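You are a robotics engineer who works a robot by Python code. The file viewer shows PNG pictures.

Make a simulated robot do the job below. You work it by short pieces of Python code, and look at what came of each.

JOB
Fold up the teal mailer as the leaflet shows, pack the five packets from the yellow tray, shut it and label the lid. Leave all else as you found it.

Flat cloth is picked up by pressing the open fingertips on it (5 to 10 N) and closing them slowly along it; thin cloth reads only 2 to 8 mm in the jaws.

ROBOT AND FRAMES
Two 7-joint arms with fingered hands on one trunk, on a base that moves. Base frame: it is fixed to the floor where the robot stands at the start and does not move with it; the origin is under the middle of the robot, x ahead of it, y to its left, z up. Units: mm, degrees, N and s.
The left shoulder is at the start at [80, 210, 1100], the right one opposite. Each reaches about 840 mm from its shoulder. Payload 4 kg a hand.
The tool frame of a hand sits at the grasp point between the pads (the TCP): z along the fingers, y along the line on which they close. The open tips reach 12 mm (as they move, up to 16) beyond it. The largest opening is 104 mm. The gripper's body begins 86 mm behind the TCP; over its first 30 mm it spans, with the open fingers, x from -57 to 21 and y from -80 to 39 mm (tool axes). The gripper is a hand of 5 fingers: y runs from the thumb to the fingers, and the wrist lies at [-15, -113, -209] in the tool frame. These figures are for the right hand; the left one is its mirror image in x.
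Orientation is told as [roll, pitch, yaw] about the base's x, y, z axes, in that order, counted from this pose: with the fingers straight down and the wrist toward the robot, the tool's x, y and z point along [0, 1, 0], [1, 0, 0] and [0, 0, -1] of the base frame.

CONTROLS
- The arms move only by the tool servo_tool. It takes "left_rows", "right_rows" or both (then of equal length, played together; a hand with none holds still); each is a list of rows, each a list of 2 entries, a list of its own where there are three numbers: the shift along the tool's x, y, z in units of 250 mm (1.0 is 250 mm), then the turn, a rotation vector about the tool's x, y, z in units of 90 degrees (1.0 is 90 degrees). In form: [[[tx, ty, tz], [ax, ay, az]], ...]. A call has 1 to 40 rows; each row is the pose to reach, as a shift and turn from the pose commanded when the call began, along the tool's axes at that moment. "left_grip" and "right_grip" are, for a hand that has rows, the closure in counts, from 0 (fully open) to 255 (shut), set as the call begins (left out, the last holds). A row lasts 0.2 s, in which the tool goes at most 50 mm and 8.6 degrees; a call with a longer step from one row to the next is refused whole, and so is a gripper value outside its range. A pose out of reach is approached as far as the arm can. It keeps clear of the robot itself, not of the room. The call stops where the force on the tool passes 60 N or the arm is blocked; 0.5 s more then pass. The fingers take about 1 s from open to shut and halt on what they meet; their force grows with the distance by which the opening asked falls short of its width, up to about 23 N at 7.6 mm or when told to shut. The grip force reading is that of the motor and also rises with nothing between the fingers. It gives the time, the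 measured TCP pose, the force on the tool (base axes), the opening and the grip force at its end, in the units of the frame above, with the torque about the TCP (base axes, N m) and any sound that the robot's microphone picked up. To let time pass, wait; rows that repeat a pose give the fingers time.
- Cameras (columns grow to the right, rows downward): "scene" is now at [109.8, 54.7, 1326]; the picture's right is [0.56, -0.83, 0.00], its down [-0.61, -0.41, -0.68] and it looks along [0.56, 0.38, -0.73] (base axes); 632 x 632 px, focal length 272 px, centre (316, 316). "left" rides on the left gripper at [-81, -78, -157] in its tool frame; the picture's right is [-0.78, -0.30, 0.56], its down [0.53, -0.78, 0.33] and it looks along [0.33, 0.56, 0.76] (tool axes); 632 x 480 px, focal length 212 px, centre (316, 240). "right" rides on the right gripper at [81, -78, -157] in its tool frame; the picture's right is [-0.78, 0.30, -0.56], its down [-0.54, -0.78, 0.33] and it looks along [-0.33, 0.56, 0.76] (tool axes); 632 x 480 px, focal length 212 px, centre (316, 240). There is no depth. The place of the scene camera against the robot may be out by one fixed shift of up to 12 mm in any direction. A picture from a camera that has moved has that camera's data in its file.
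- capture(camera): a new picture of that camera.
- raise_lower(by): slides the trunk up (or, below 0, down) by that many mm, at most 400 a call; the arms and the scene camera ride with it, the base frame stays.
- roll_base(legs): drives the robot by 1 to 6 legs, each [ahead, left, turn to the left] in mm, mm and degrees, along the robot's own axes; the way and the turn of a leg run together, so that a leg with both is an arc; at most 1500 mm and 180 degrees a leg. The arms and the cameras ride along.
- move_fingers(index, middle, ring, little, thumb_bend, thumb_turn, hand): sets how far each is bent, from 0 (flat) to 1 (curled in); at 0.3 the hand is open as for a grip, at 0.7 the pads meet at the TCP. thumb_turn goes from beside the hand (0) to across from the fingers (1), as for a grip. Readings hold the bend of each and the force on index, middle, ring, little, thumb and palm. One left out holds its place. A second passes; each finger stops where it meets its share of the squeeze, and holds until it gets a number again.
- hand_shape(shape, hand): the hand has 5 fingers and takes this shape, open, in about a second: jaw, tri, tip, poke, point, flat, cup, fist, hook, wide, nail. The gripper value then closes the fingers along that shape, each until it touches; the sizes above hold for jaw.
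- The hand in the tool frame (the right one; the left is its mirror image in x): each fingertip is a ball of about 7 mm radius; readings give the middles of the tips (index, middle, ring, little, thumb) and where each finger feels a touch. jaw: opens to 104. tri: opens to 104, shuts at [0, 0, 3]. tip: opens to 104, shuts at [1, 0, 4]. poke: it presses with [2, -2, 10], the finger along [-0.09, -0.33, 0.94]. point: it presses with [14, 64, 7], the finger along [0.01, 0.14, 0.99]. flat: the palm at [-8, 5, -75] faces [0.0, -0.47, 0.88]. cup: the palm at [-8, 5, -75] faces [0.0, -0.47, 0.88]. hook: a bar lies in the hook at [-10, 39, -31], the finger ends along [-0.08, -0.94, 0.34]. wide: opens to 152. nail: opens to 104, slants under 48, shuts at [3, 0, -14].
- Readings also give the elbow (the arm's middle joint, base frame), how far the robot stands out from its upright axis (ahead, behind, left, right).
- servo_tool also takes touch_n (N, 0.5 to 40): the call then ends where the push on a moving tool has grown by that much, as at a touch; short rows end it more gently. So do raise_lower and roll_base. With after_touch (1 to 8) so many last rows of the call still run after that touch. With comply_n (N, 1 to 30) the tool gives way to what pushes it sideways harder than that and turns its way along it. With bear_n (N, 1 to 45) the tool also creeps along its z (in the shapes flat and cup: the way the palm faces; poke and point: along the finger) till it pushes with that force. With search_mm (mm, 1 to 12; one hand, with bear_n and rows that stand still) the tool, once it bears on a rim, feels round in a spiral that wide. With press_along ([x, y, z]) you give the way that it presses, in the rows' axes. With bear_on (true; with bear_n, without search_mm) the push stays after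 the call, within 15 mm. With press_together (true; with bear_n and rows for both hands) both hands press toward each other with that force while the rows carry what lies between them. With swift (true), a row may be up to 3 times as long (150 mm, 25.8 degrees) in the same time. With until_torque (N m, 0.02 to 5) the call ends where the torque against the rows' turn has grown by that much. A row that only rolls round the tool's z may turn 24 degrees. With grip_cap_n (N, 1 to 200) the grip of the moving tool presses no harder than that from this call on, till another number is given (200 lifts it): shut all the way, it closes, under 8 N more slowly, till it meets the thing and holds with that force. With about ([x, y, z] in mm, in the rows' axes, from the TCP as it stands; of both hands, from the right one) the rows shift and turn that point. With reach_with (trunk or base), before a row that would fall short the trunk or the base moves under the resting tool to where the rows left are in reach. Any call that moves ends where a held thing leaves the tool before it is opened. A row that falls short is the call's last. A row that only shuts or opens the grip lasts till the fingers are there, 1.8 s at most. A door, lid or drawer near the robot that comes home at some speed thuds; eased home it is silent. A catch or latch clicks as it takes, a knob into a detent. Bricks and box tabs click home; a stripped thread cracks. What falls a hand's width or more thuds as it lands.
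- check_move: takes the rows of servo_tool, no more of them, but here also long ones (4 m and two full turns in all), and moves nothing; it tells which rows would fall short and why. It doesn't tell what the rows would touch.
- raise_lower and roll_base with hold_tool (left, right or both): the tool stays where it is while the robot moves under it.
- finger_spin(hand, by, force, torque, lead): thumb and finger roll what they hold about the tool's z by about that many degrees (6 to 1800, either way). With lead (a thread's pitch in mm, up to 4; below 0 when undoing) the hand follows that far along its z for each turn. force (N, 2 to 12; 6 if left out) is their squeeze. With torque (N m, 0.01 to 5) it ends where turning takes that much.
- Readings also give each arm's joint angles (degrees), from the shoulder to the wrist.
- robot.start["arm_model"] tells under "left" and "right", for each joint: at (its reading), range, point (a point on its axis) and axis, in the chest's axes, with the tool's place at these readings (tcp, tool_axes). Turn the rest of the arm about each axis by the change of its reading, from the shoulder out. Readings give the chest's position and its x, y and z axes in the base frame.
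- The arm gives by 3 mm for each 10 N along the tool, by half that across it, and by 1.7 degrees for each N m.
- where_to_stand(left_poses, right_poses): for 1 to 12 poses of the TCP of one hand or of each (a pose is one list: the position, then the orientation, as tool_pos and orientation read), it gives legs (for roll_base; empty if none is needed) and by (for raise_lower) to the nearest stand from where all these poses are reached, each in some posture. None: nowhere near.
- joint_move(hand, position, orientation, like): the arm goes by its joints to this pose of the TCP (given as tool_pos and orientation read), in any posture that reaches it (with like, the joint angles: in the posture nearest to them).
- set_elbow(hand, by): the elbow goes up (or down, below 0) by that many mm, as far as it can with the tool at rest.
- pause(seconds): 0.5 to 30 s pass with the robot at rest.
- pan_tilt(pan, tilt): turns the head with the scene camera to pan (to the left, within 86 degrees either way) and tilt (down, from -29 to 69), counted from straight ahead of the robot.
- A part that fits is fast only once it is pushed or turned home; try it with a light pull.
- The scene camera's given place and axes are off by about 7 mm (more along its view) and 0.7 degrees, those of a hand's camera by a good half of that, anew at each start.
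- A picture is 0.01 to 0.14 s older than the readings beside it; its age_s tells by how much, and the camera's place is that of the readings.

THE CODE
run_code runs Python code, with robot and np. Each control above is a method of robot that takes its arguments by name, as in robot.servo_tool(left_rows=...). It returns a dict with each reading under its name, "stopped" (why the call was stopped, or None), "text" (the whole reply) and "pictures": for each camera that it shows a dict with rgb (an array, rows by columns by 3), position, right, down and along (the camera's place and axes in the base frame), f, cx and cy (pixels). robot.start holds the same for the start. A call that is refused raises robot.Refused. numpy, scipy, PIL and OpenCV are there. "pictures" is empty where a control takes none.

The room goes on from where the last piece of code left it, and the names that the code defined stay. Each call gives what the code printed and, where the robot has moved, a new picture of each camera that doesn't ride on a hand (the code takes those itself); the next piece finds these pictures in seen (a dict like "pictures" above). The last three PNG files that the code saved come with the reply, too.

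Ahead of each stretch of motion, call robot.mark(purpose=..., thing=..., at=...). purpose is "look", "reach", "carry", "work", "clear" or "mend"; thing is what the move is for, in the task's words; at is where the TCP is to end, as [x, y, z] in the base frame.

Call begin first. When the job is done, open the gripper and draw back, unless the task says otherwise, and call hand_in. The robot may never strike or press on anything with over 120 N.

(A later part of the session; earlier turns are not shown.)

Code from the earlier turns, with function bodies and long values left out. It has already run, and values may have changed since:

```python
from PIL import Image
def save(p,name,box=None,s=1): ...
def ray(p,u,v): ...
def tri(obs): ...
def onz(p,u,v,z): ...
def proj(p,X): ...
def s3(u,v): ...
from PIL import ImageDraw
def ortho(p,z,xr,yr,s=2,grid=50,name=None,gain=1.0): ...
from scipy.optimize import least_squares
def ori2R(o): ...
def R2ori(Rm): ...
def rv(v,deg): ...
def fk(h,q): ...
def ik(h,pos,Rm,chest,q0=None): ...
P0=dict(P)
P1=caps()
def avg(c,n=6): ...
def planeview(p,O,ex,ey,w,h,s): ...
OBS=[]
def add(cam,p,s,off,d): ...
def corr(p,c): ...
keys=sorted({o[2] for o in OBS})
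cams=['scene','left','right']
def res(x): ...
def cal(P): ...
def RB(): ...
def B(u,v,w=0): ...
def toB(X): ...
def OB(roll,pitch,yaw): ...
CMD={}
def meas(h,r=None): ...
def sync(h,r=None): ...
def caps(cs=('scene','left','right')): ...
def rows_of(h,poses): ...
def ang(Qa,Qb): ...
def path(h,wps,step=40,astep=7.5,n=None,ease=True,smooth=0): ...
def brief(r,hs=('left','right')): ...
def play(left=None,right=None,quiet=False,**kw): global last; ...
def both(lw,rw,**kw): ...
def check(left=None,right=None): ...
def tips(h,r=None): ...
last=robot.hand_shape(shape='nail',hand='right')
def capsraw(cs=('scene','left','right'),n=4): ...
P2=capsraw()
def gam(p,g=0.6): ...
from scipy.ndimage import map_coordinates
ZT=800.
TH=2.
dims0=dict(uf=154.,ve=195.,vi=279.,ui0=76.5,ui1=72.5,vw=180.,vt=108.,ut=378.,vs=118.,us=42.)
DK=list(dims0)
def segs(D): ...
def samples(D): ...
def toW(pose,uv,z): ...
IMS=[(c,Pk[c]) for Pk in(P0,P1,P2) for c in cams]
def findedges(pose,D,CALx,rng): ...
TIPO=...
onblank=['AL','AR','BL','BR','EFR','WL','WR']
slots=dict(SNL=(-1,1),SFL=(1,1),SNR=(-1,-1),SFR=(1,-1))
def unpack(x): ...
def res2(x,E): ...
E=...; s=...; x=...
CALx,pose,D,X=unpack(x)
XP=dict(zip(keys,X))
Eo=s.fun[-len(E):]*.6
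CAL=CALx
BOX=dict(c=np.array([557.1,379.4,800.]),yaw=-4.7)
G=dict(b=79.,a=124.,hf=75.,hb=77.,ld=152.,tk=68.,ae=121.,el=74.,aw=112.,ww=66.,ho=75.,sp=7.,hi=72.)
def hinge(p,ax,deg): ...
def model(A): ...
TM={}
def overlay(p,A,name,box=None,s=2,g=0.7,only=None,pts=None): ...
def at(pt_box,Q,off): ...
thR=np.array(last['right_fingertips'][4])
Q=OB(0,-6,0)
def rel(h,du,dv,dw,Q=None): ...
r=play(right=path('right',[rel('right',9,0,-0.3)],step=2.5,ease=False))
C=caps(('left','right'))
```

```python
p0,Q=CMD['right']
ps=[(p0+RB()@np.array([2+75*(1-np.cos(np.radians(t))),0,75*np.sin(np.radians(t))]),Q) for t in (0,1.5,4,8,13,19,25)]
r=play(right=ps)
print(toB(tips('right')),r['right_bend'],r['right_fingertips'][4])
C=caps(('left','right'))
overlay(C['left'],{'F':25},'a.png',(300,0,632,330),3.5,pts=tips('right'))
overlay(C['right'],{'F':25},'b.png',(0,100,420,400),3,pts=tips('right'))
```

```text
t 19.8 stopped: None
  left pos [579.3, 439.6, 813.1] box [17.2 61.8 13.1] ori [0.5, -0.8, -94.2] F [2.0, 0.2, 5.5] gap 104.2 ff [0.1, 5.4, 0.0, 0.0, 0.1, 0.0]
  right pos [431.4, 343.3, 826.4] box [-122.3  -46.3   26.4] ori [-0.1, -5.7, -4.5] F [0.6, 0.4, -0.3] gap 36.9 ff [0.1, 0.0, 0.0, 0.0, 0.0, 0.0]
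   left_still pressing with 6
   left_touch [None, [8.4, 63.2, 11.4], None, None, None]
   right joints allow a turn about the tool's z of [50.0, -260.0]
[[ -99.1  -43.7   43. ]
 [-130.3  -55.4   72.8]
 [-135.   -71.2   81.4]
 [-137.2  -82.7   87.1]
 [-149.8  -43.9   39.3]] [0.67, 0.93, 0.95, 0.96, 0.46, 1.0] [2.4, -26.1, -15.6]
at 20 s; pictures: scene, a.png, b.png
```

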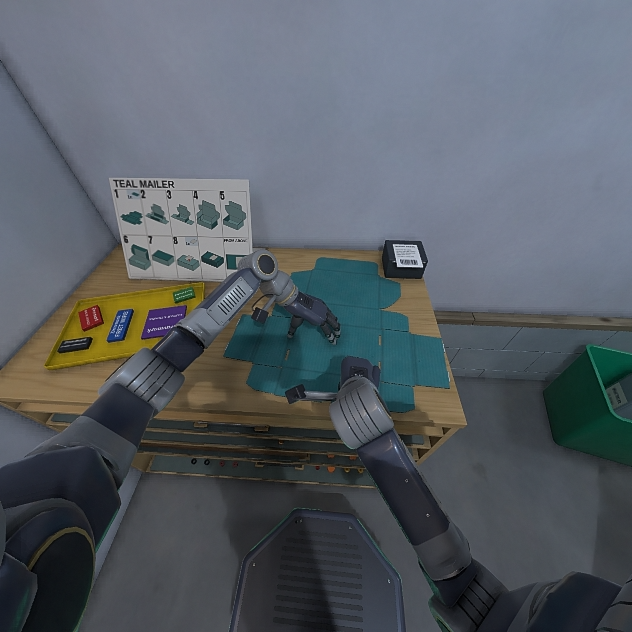

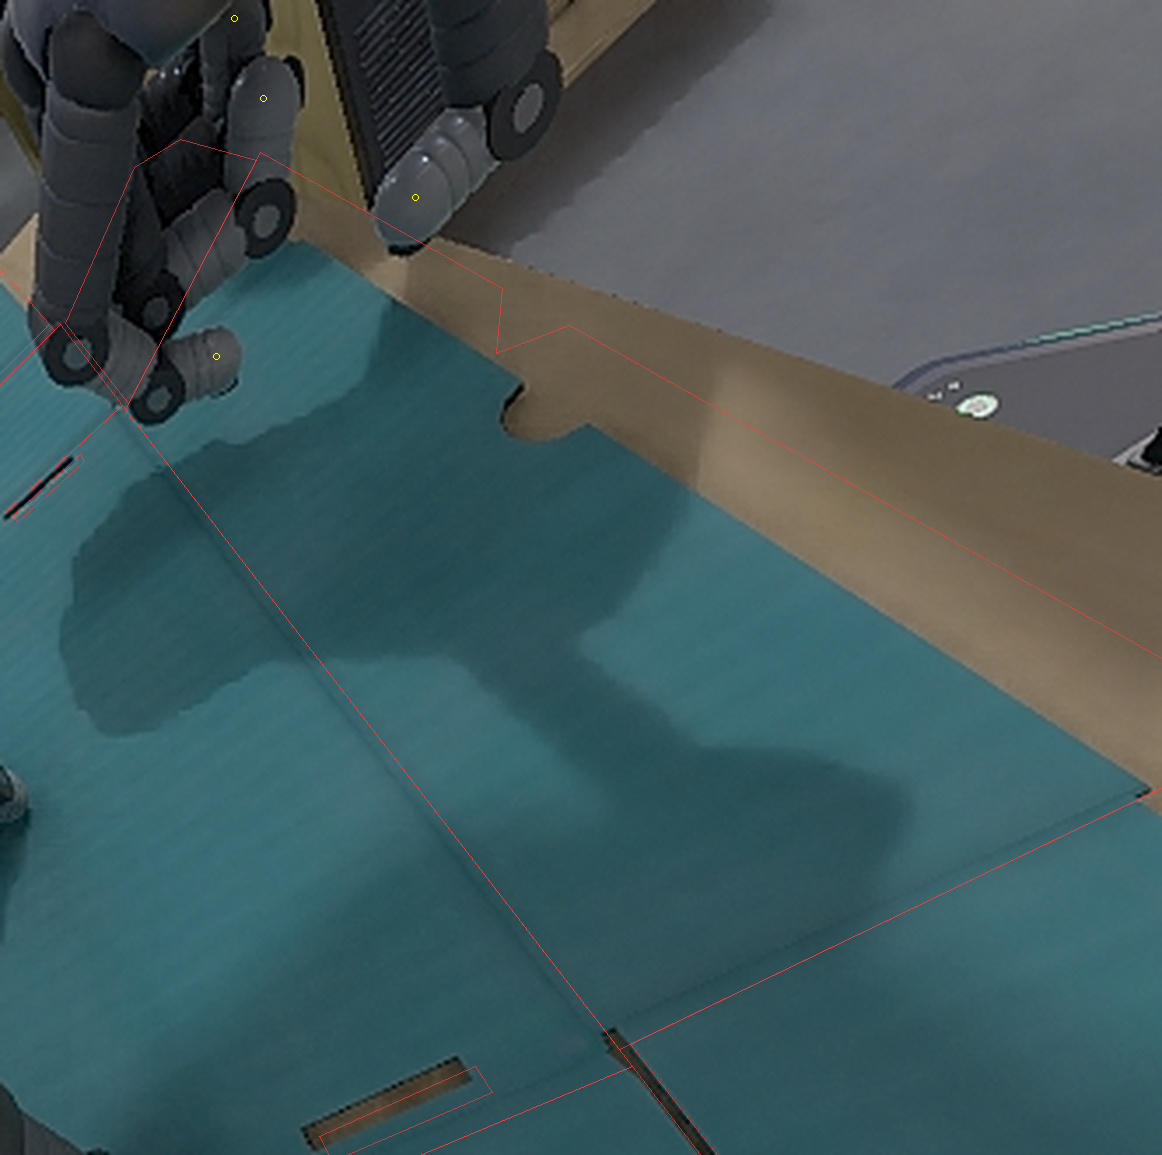

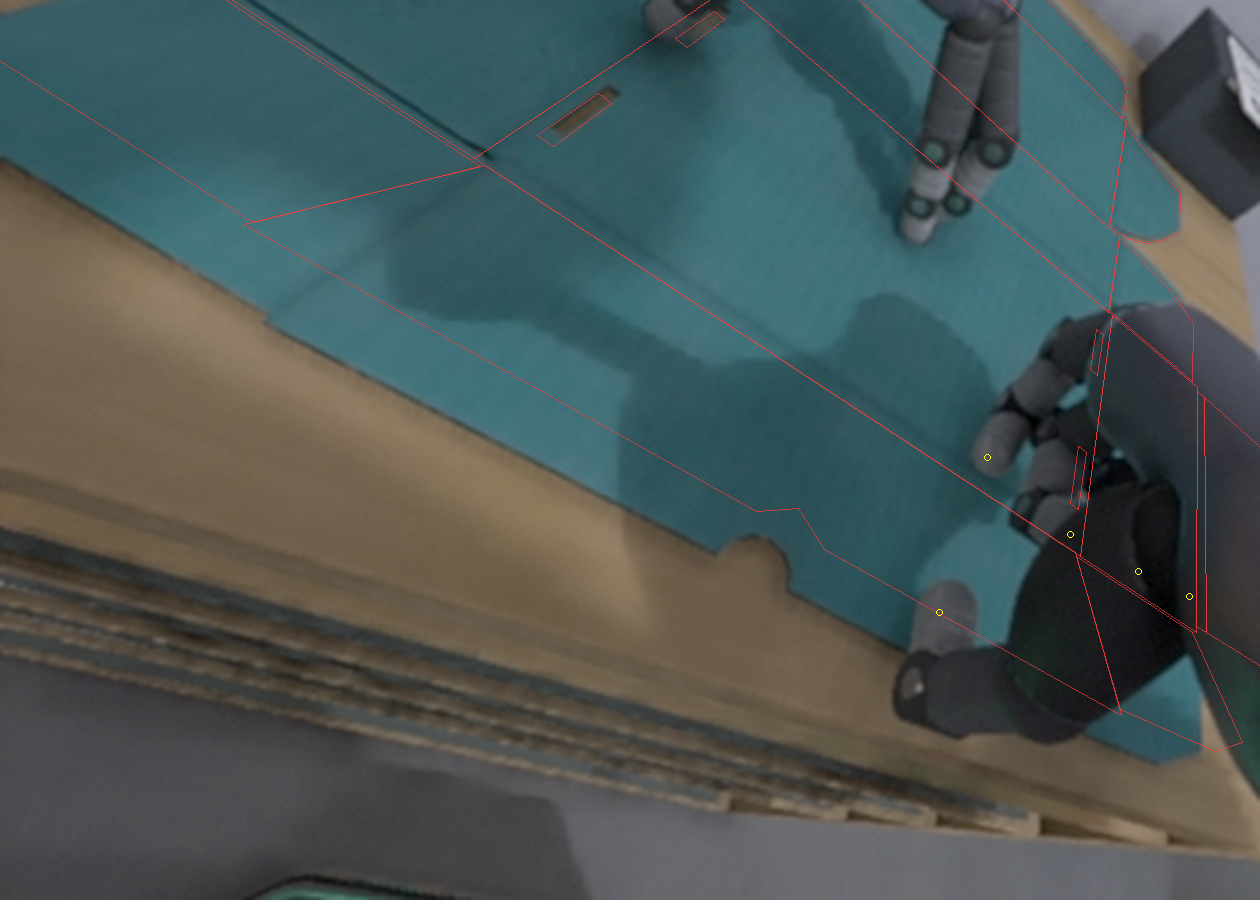

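```python
P3=capsraw(n=4);C=cal(P3)
def fitflat(Praw,pose0,rngs=(7,4)):
    global IMS
    IMS=[(c,Praw[c]) for c in Praw];ps=np.array(pose0,float);pts,_=samples(D)
    for rng in rngs:
        E=findedges(ps,D,CAL,rng)
        def f(x):
            out=[]
            for ii,(c,p) in enumerate(IMS):
                e=E[E[:,0]==ii]
                if len(e): out+=list(((proj(corr(p,CAL[c]),toW(x,pts[e[:,1].astype(int)],e[:,2]))-e[:,3:5])*e[:,5:7]).sum(1)/.5)
            return np.array(out)
        s=least_squares(f,ps,loss='soft_l1');ps=s.x
    print('fit',np.round(ps,2),len(E),round(float(s.fun.std()*.5),2));return ps
for c in cams: fitflat({c:P3[c]},[557.1,379.4,-4.7])
ps=fitflat(P3,[557.1,379.4,-4.7])
overlay(C['left'],None,'a.png',(395,25,470,85),16,g=.5,pts=tips('right'))
overlay(C['left'],None,'b.png',(310,75,385,135),16,g=.5,pts=tips('right'))
p,Q=meas('right');print('cam in right tool frame',Q.T@(C['left']['position']-p))
```

```text
fit [559.6 378.6  -4.4] 100 0.21
fit [559.  376.5  -4.3] 28 0.13
fit [561.  380.6  -4.5] 51 0.47
fit [559.2 379.5  -4.4] 164 0.6
cam in right tool frame [ 182.1   69.2 -128.6]
at 20 s; pictures: a.png, b.png
```

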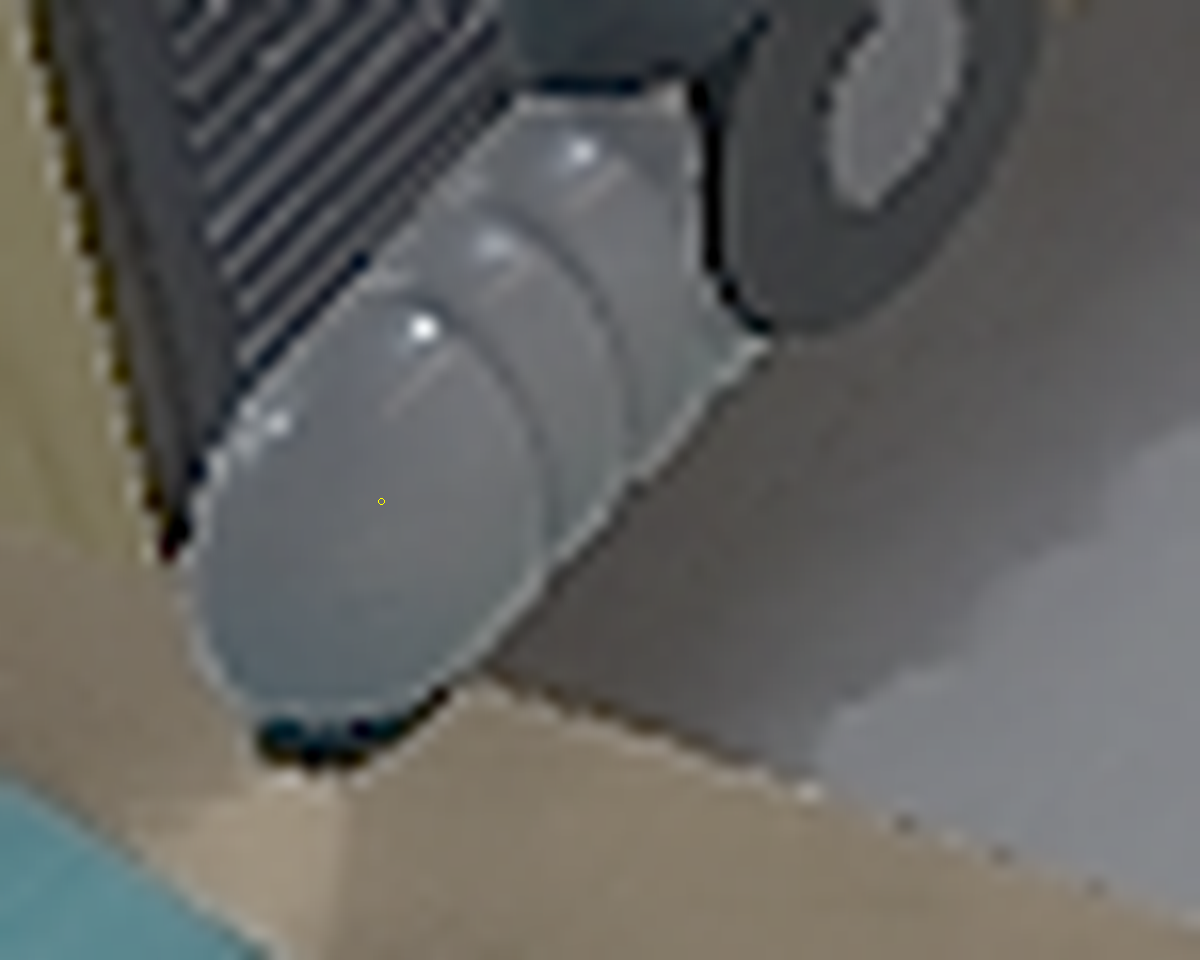

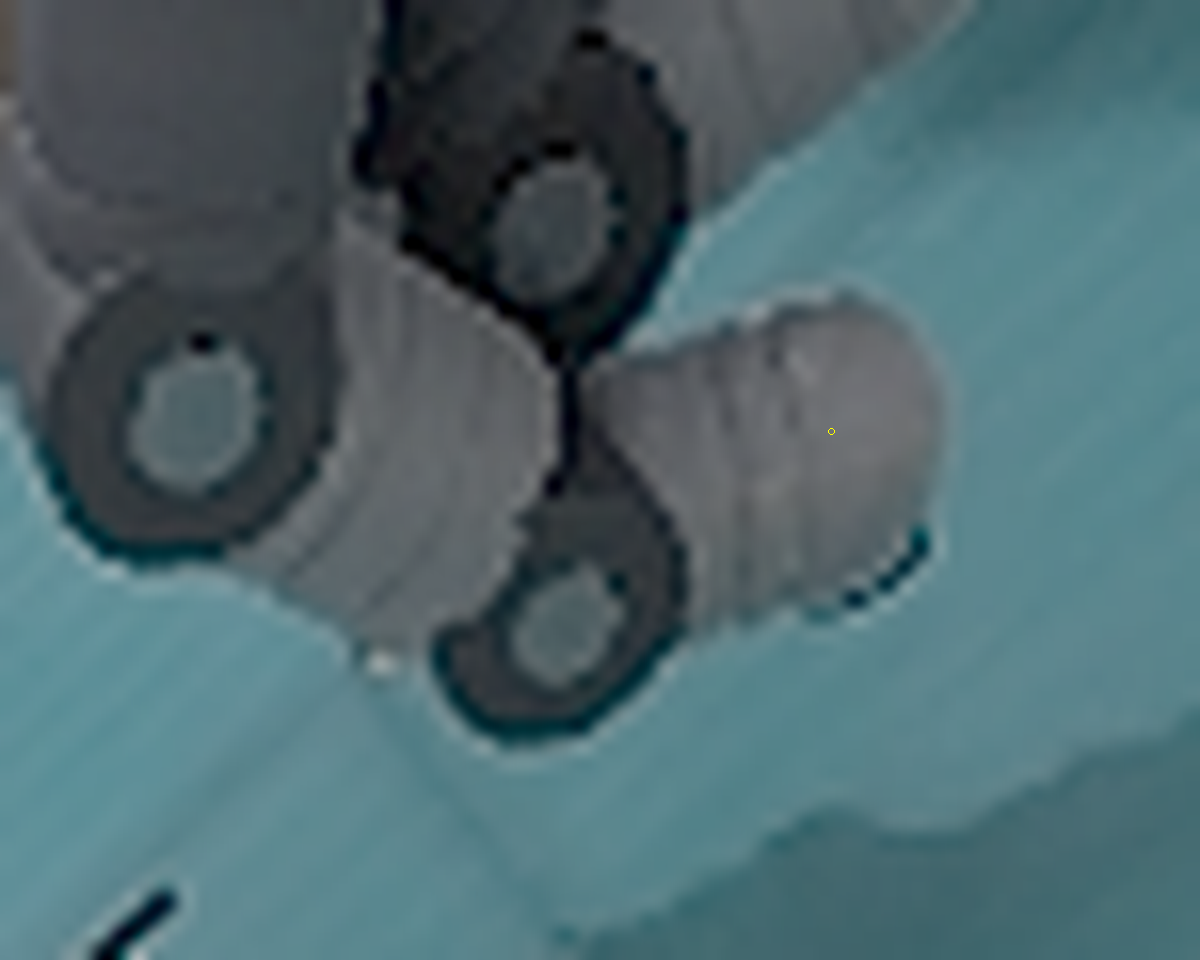

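```python
p,Q=meas('right')
def tf(X): return Q.T@(X-p)
Lc,Rc=C['left'],C['right']
for nm,(a,b) in dict(thumb_disc=((395+897/16,25+105/16),(285+135/7,195+925/7)),thumb_tip=((395+360/16,25+550/16),(285+217/7,195+760/7)),index_dip=((310+565/16,75+625/16),(285+342/7,195+268/7)),index_pip=((310+197/16,75+420/16),(285+460/7,195+120/7)),index_tip=((310+815/16,75+440/16),(285+320/7,195+390/7))).items():
    X,e=tri([(Lc,*a),(Rc,*b)]);print(nm,tf(X),e)
o,d=ray(Lc,395+310/16,25+760/16);o=tf(o);d=Q.T@d
for x in(0,2,4,6): print('nail',o+d*(x-o[0])/d[0])
print(last['right_fingertips'])
overlay(Rc,None,'a.png',(285,195,405,355),7,g=.5,pts=tips('right'))
```

```text
thumb_disc [  7.4 -46.7 -20. ] [1.4 1.4]
thumb_tip [  0.4 -24.9 -14. ] [1.1 1.1]
index_dip [  7.4  42.3 -18.8] [0.9 0.9]
index_pip [ 10.3  54.4 -41.3] [1.2 1.2]
index_tip [  2.7  26.2 -15.2] [0.6 0.6]
nail [  0.  -22.5  -4.9]
nail [  2.  -21.5  -6.2]
nail [  4.  -20.5  -7.6]
nail [  6.  -19.5  -9. ]
[[2.5, 24.8, -14.2], [-9.2, -3.4, -47.0], [-25.0, -7.2, -55.9], [-36.5, -8.9, -61.8], [2.4, -26.1, -15.6]]
at 20 s; pictures: a.png
```

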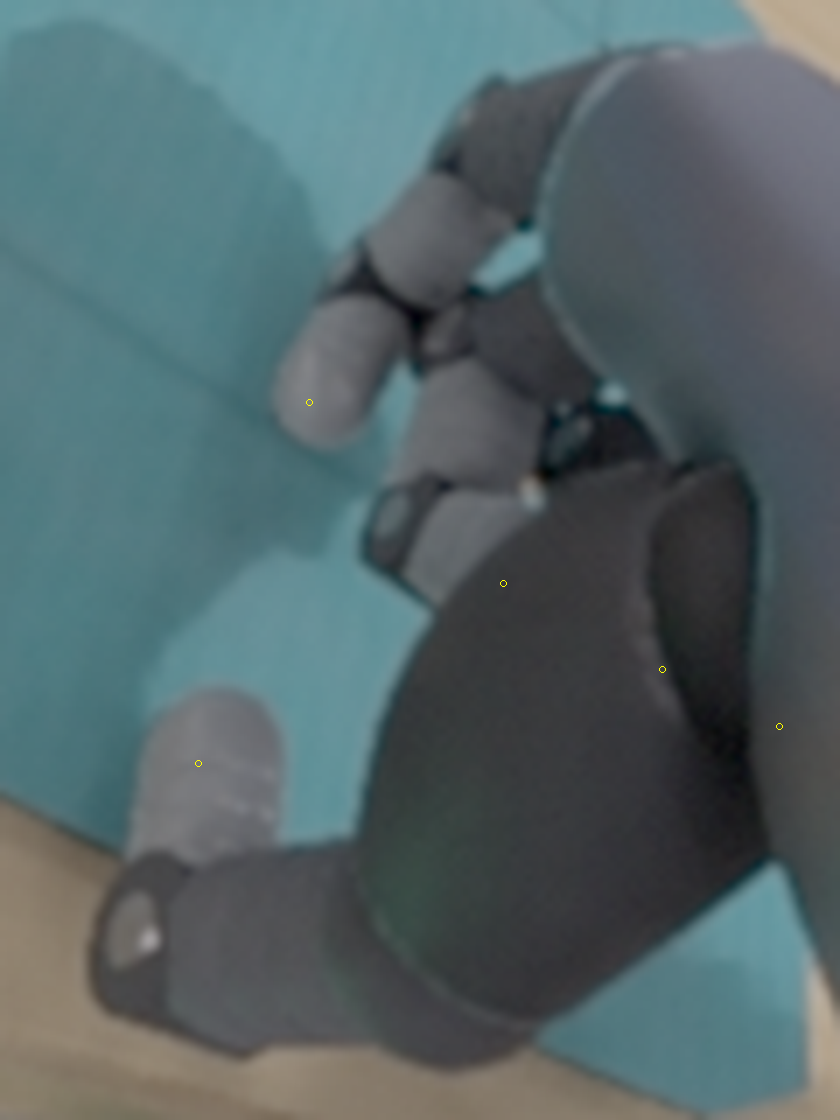

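```python
BOX=dict(c=np.array([559.5,379.0,800.]),yaw=-4.4)
robot.mark(purpose="mend",thing="hold the mailer's base with thumb and fingers",at=list(map(float,CMD['left'][0])))
sync('left');p0,Q0=CMD['left'];mid=np.array([10.8,59.1,4.6]);piv=p0+Q0@mid
ps=[]
for a in(-.7,-1.4,-2,-2,-2):
    Qn=Q0@rv([1,0,0],a);ps.append((piv-Qn@mid,Qn))
r=play(left=ps,bear_n=13,bear_on=True)
robot.mark(purpose="mend",thing="nail under the front wall's edge",at=list(map(float,B(-140,-45,-7))))
last=robot.move_fingers(index=0.85,hand='right');print(last['right_bend'],last['right_fingertips'],last['right_shape'])
```

```text
t 21.2 stopped: None
  left pos [580.7, 439.0, 812.6] box [16.5 61.4 12.6] ori [0.5, -2.3, -94.3] F [1.6, -1.5, 14.3] gap 104.2 ff [0.0, 7.6, 0.0, 0.0, 6.1, 0.0]
  right pos [431.0, 343.2, 826.4] box [-125.4  -45.6   26.4] ori [-0.1, -5.7, -4.5] F [0.0, -0.4, 0.4] gap 36.9 ff [0.0, 0.0, 0.0, 0.0, 0.0, 0.1]
   left_mean force [1.18, -0.68, 13.7]
   left_still pressing with 13
   left_touch [None, [8.0, 62.2, 11.6], None, None, [-0.1, -61.5, 6.8]]
   right_mean force [-0.05, -0.17, -0.02]
   left joints allow a turn about the tool's z of [40.0, -210.0]
[0.78, 0.93, 0.95, 0.96, 0.47, 1.0] [[5.5, 1.1, -15.3], [-9.2, -3.4, -47.0], [-25.0, -7.2, -55.9], [-36.5, -8.9, -61.8], [2.2, -26.5, -14.8]] fingers
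at 22 s; pictures: scene
```

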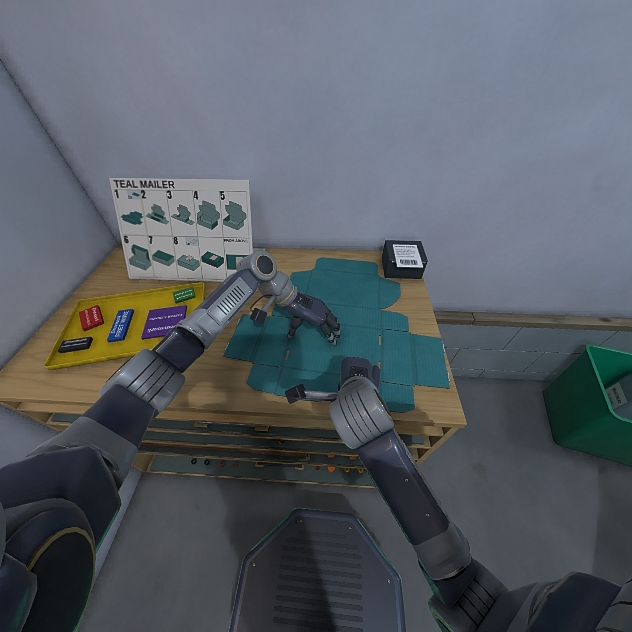

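```python
last=robot.move_fingers(index=1.0,hand='right');print(last['right_bend'],last['right_fingertips'])
thR=np.array(last['right_fingertips'][4]);Q=OB(0,2,0)
r=play(right=path('right',[at((-165,-30,13),Q,thR)],step=15),quiet=True)
r=play(right=path('right',[at((-165,-30,4),Q,thR)],step=2,ease=False),touch_n=3)
print(toB(tips('right'))[4])
r=play(right=path('right',[rel('right',12,0,0)],step=2,ease=False),bear_n=3)
print(toB(tips('right'))[4],r['right_fingertips'][4])
C=caps(('left','right'))
overlay(C['left'],{},'a.png',(400,40,520,150),9,g=.5,pts=tips('right'))
overlay(C['right'],{},'b.png',(200,190,420,380),5,pts=tips('right'))
```

```text
[0.91, 0.93, 0.95, 0.96, 0.46, 1.0] [[4.7, -17.0, -40.1], [-9.2, -3.4, -47.0], [-25.0, -7.2, -55.9], [-36.5, -8.9, -61.8], [2.2, -26.5, -14.8]]
t 26.7 stopped: stopped in row 5 (right hand): the force on the tool changed by as much as was asked; the commanded pose now lies on the row's line, as far along as the tool got
  left pos [580.2, 440.5, 812.0] box [15.9 62.9 12. ] ori [0.5, -1.9, -94.6] F [0.3, 2.2, 14.3] gap 96.8 ff [0.0, 6.9, 0.0, 0.1, 7.2, 0.1]
  right pos [417.4, 357.8, 790.9] box [-140.1  -32.    -9.1] ori [0.0, 1.7, -4.5] F [-0.4, -0.6, 1.3] gap 33.6 ff [0.1, 0.1, 0.1, 0.0, 1.1, 0.0]
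   left_still pressing with 13
   left_touch [None, [7.9, 62.1, 11.8], None, None, [-3.0, -64.0, 7.3]]
   right_touch [None, None, None, None, [1.1, -25.2, -6.8]]
   right joints allow a turn about the tool's z of [170.0, -240.0]
   stopped in row 5 (right hand) the force on the tool changed by as much as was asked; the commanded pose now lies on the row's line, as far along as the tool got
[-166.1  -29.8    6.5]
t 28.7 stopped: None
  left pos [580.0, 440.5, 812.0] box [15.7 62.9 12. ] ori [0.5, -1.8, -94.5] F [2.6, 1.2, 13.1] gap 96.5 ff [0.1, 6.0, 0.1, 0.0, 6.9, 0.1]
  right pos [427.6, 356.4, 792.4] box [-129.8  -32.7   -7.6] ori [-0.1, 2.0, -4.2] F [-7.9, 0.1, 5.2] gap 34.7 ff [0.0, 0.1, 0.0, 0.0, 13.7, 0.0]
   left_still pressing with 13
   left_touch [None, [7.8, 61.9, 10.9], None, None, [-2.0, -64.1, 7.2]]
   right_touch [None, None, None, None, [1.0, -21.9, -8.2]]
   right joints allow a turn about the tool's z of [50.0, -240.0]
[-157.1  -31.1    8.2] [1.6, -27.9, -14.8]
at 29 s; pictures: scene, a.png, b.png
```

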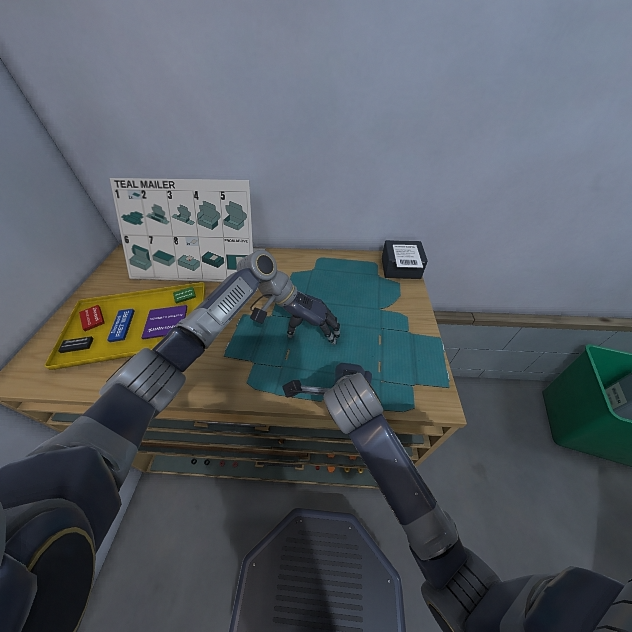

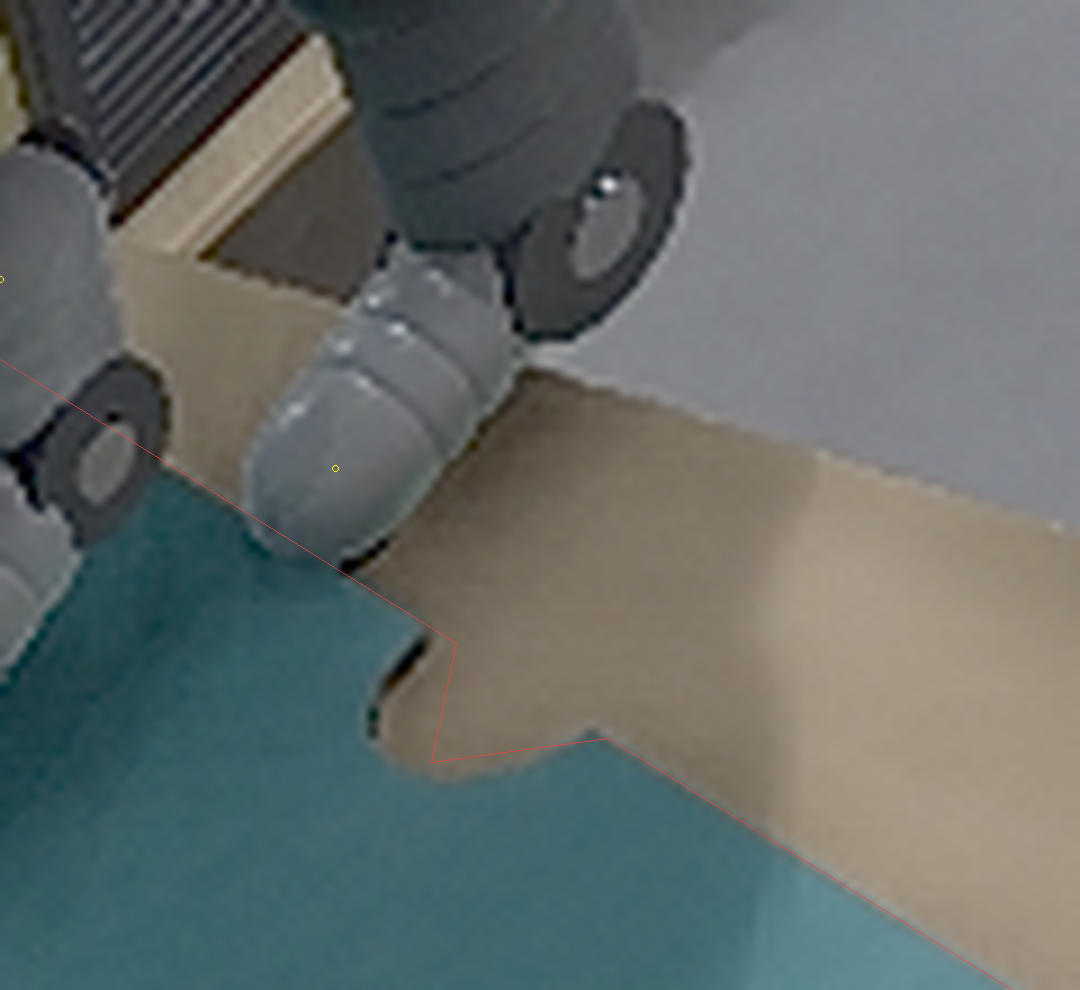

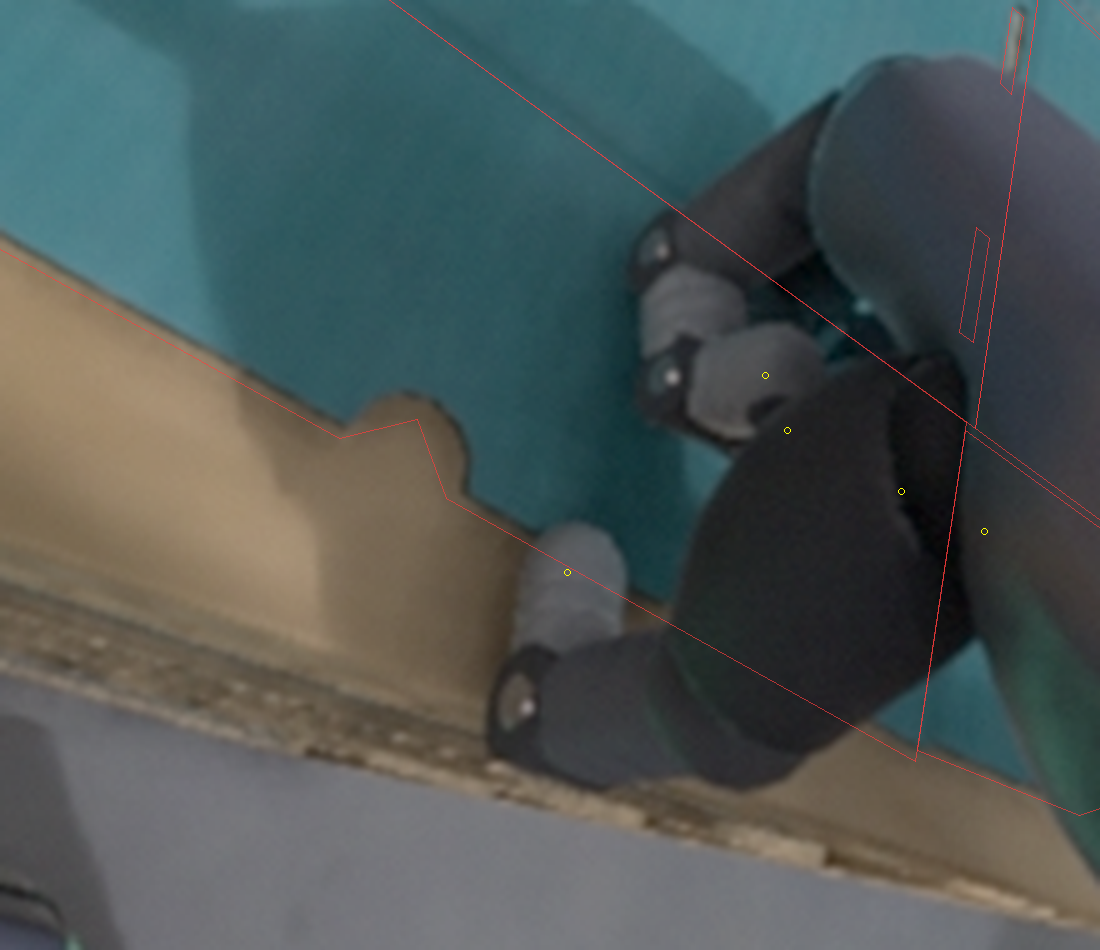

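```python
robot.mark(purpose="work",thing="fold the front wall up",at=list(map(float,B(-30,-32,55))))
sync('right');p0,Q=CMD['right']
ps=[(p0+RB()@np.array([75*(1-np.cos(np.radians(t)))-0.5,0,75*np.sin(np.radians(t))]),Q) for t in (1.5,4,8,13,19,25,31,35)]
r=play(right=ps)
print(toB(tips('right'))[4],r['right_fingertips'][4])
C=caps(('left','right'))
overlay(C['left'],{'F':35},'a.png',(300,0,632,330),3.5,pts=tips('right'))
overlay(C['right'],{'F':35},'b.png',(0,100,420,400),3,pts=tips('right'))
```

```text
t 31.1 stopped: None
  left pos [580.6, 440.3, 812.1] box [16.3 62.7 12.1] ori [0.5, -1.8, -94.5] F [2.0, -0.2, 13.5] gap 95.1 ff [0.0, 6.2, 0.0, 0.1, 7.7, 0.0]
  right pos [440.2, 353.4, 831.7] box [-117.   -34.7   31.7] ori [-0.2, 2.0, -4.2] F [-4.7, -0.7, -2.4] gap 35.7 ff [0.0, 0.0, 0.1, 0.0, 5.0, 0.0]
   left_still pressing with 13
   left_touch [None, [7.9, 61.1, 12.5], None, None, [-2.9, -65.4, 6.5]]
   right_touch [None, None, None, None, [1.6, -22.9, -6.4]]
   right joints allow a turn about the tool's z of [170.0, -240.0]
[-144.3  -33.2   45.4] [1.5, -27.8, -12.7]
at 31 s; pictures: scene, a.png, b.png
```

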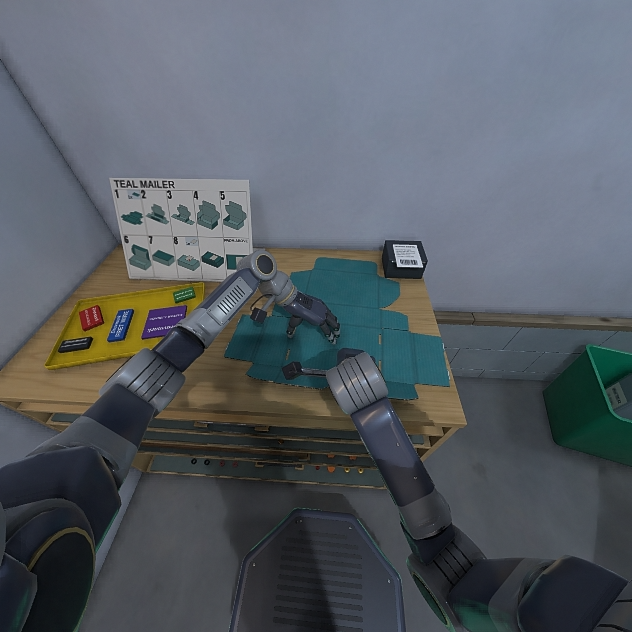

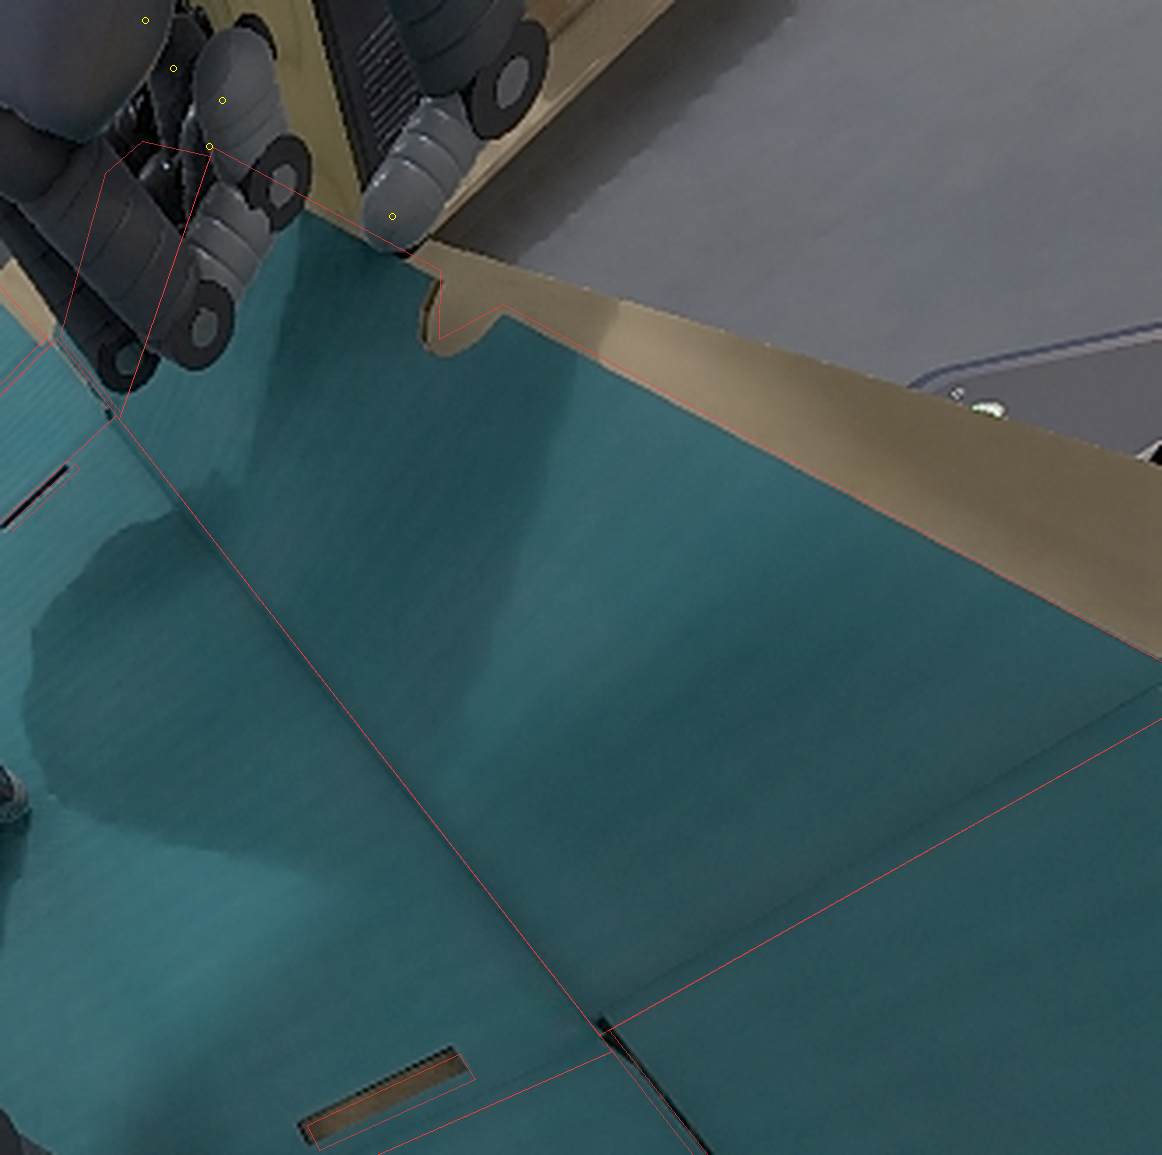

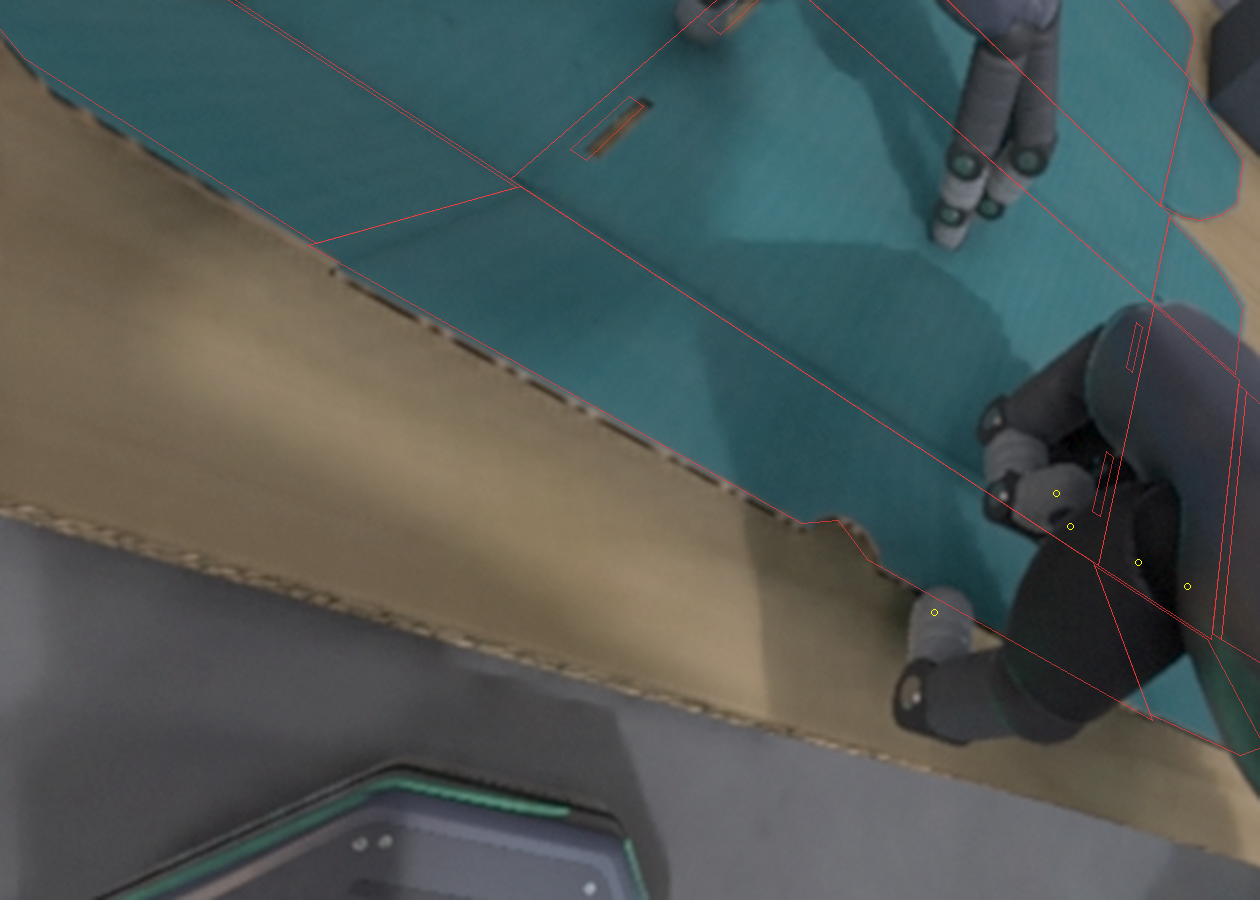

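```python
ps=[(p0+RB()@np.array([75*(1-np.cos(np.radians(t)))-0.5,0,75*np.sin(np.radians(t))]),Q) for t in (40,46,52,58)]
r=play(right=ps)
print(toB(tips('right'))[4])
thR=np.array([2.2,-26.5,-14.8])
r=play(right=path('right',[at((-150,-33,62),Q,thR),at((-162,-40,42),Q,thR),at((-160,-45,24),Q,thR)],step=15,smooth=1))
C=caps(('left','right'))
overlay(C['left'],{'F':35},'a.png',(300,0,632,330),3.5,pts=tips('right'))
overlay(C['right'],{'F':35},'b.png',(0,0,420,400),3,pts=tips('right'))
```

```text
t 34.7 stopped: None
  left pos [580.5, 441.0, 812.3] box [16.2 63.4 12.3] ori [0.5, -1.8, -94.4] F [2.4, 1.1, 13.9] gap 95.3 ff [0.0, 4.9, 0.0, 0.0, 9.3, 0.0]
  right pos [463.5, 353.0, 854.6] box [-93.7 -33.3  54.6] ori [-0.1, 2.0, -4.3] F [-6.4, 0.2, 2.0] gap 35.5 ff [0.0, 0.0, 0.0, 0.0, 8.0, 0.1]
   left_still pressing with 13
   left_touch [None, [8.3, 62.9, 11.6], None, None, [-3.3, -65.0, 8.4]]
   right_touch [None, None, None, None, [-0.9, -22.9, -7.7]]
   right joints allow a turn about the tool's z of [160.0, -230.0]
[-120.5  -32.1   69.8]
t 36.5 stopped: None
  left pos [579.7, 441.1, 812.3] box [15.4 63.5 12.3] ori [0.5, -1.7, -94.3] F [2.6, 1.5, 13.6] gap 93.9 ff [0.0, 5.4, 0.0, 0.0, 8.2, 0.1]
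  right pos [424.1, 340.4, 806.2] box [-132.   -48.9    6.2] ori [-0.1, 1.9, -4.3] F [-0.2, 0.4, -0.5] gap 33.6 ff [0.0, 0.0, 0.0, 0.0, 0.0, 0.0]
   left_still pressing with 13
   left_touch [None, [7.9, 62.8, 11.0], None, None, [-4.2, -63.7, 7.6]]
   right joints allow a turn about the tool's z of [170.0, -240.0]
at 37 s; pictures: scene, a.png, b.png
```

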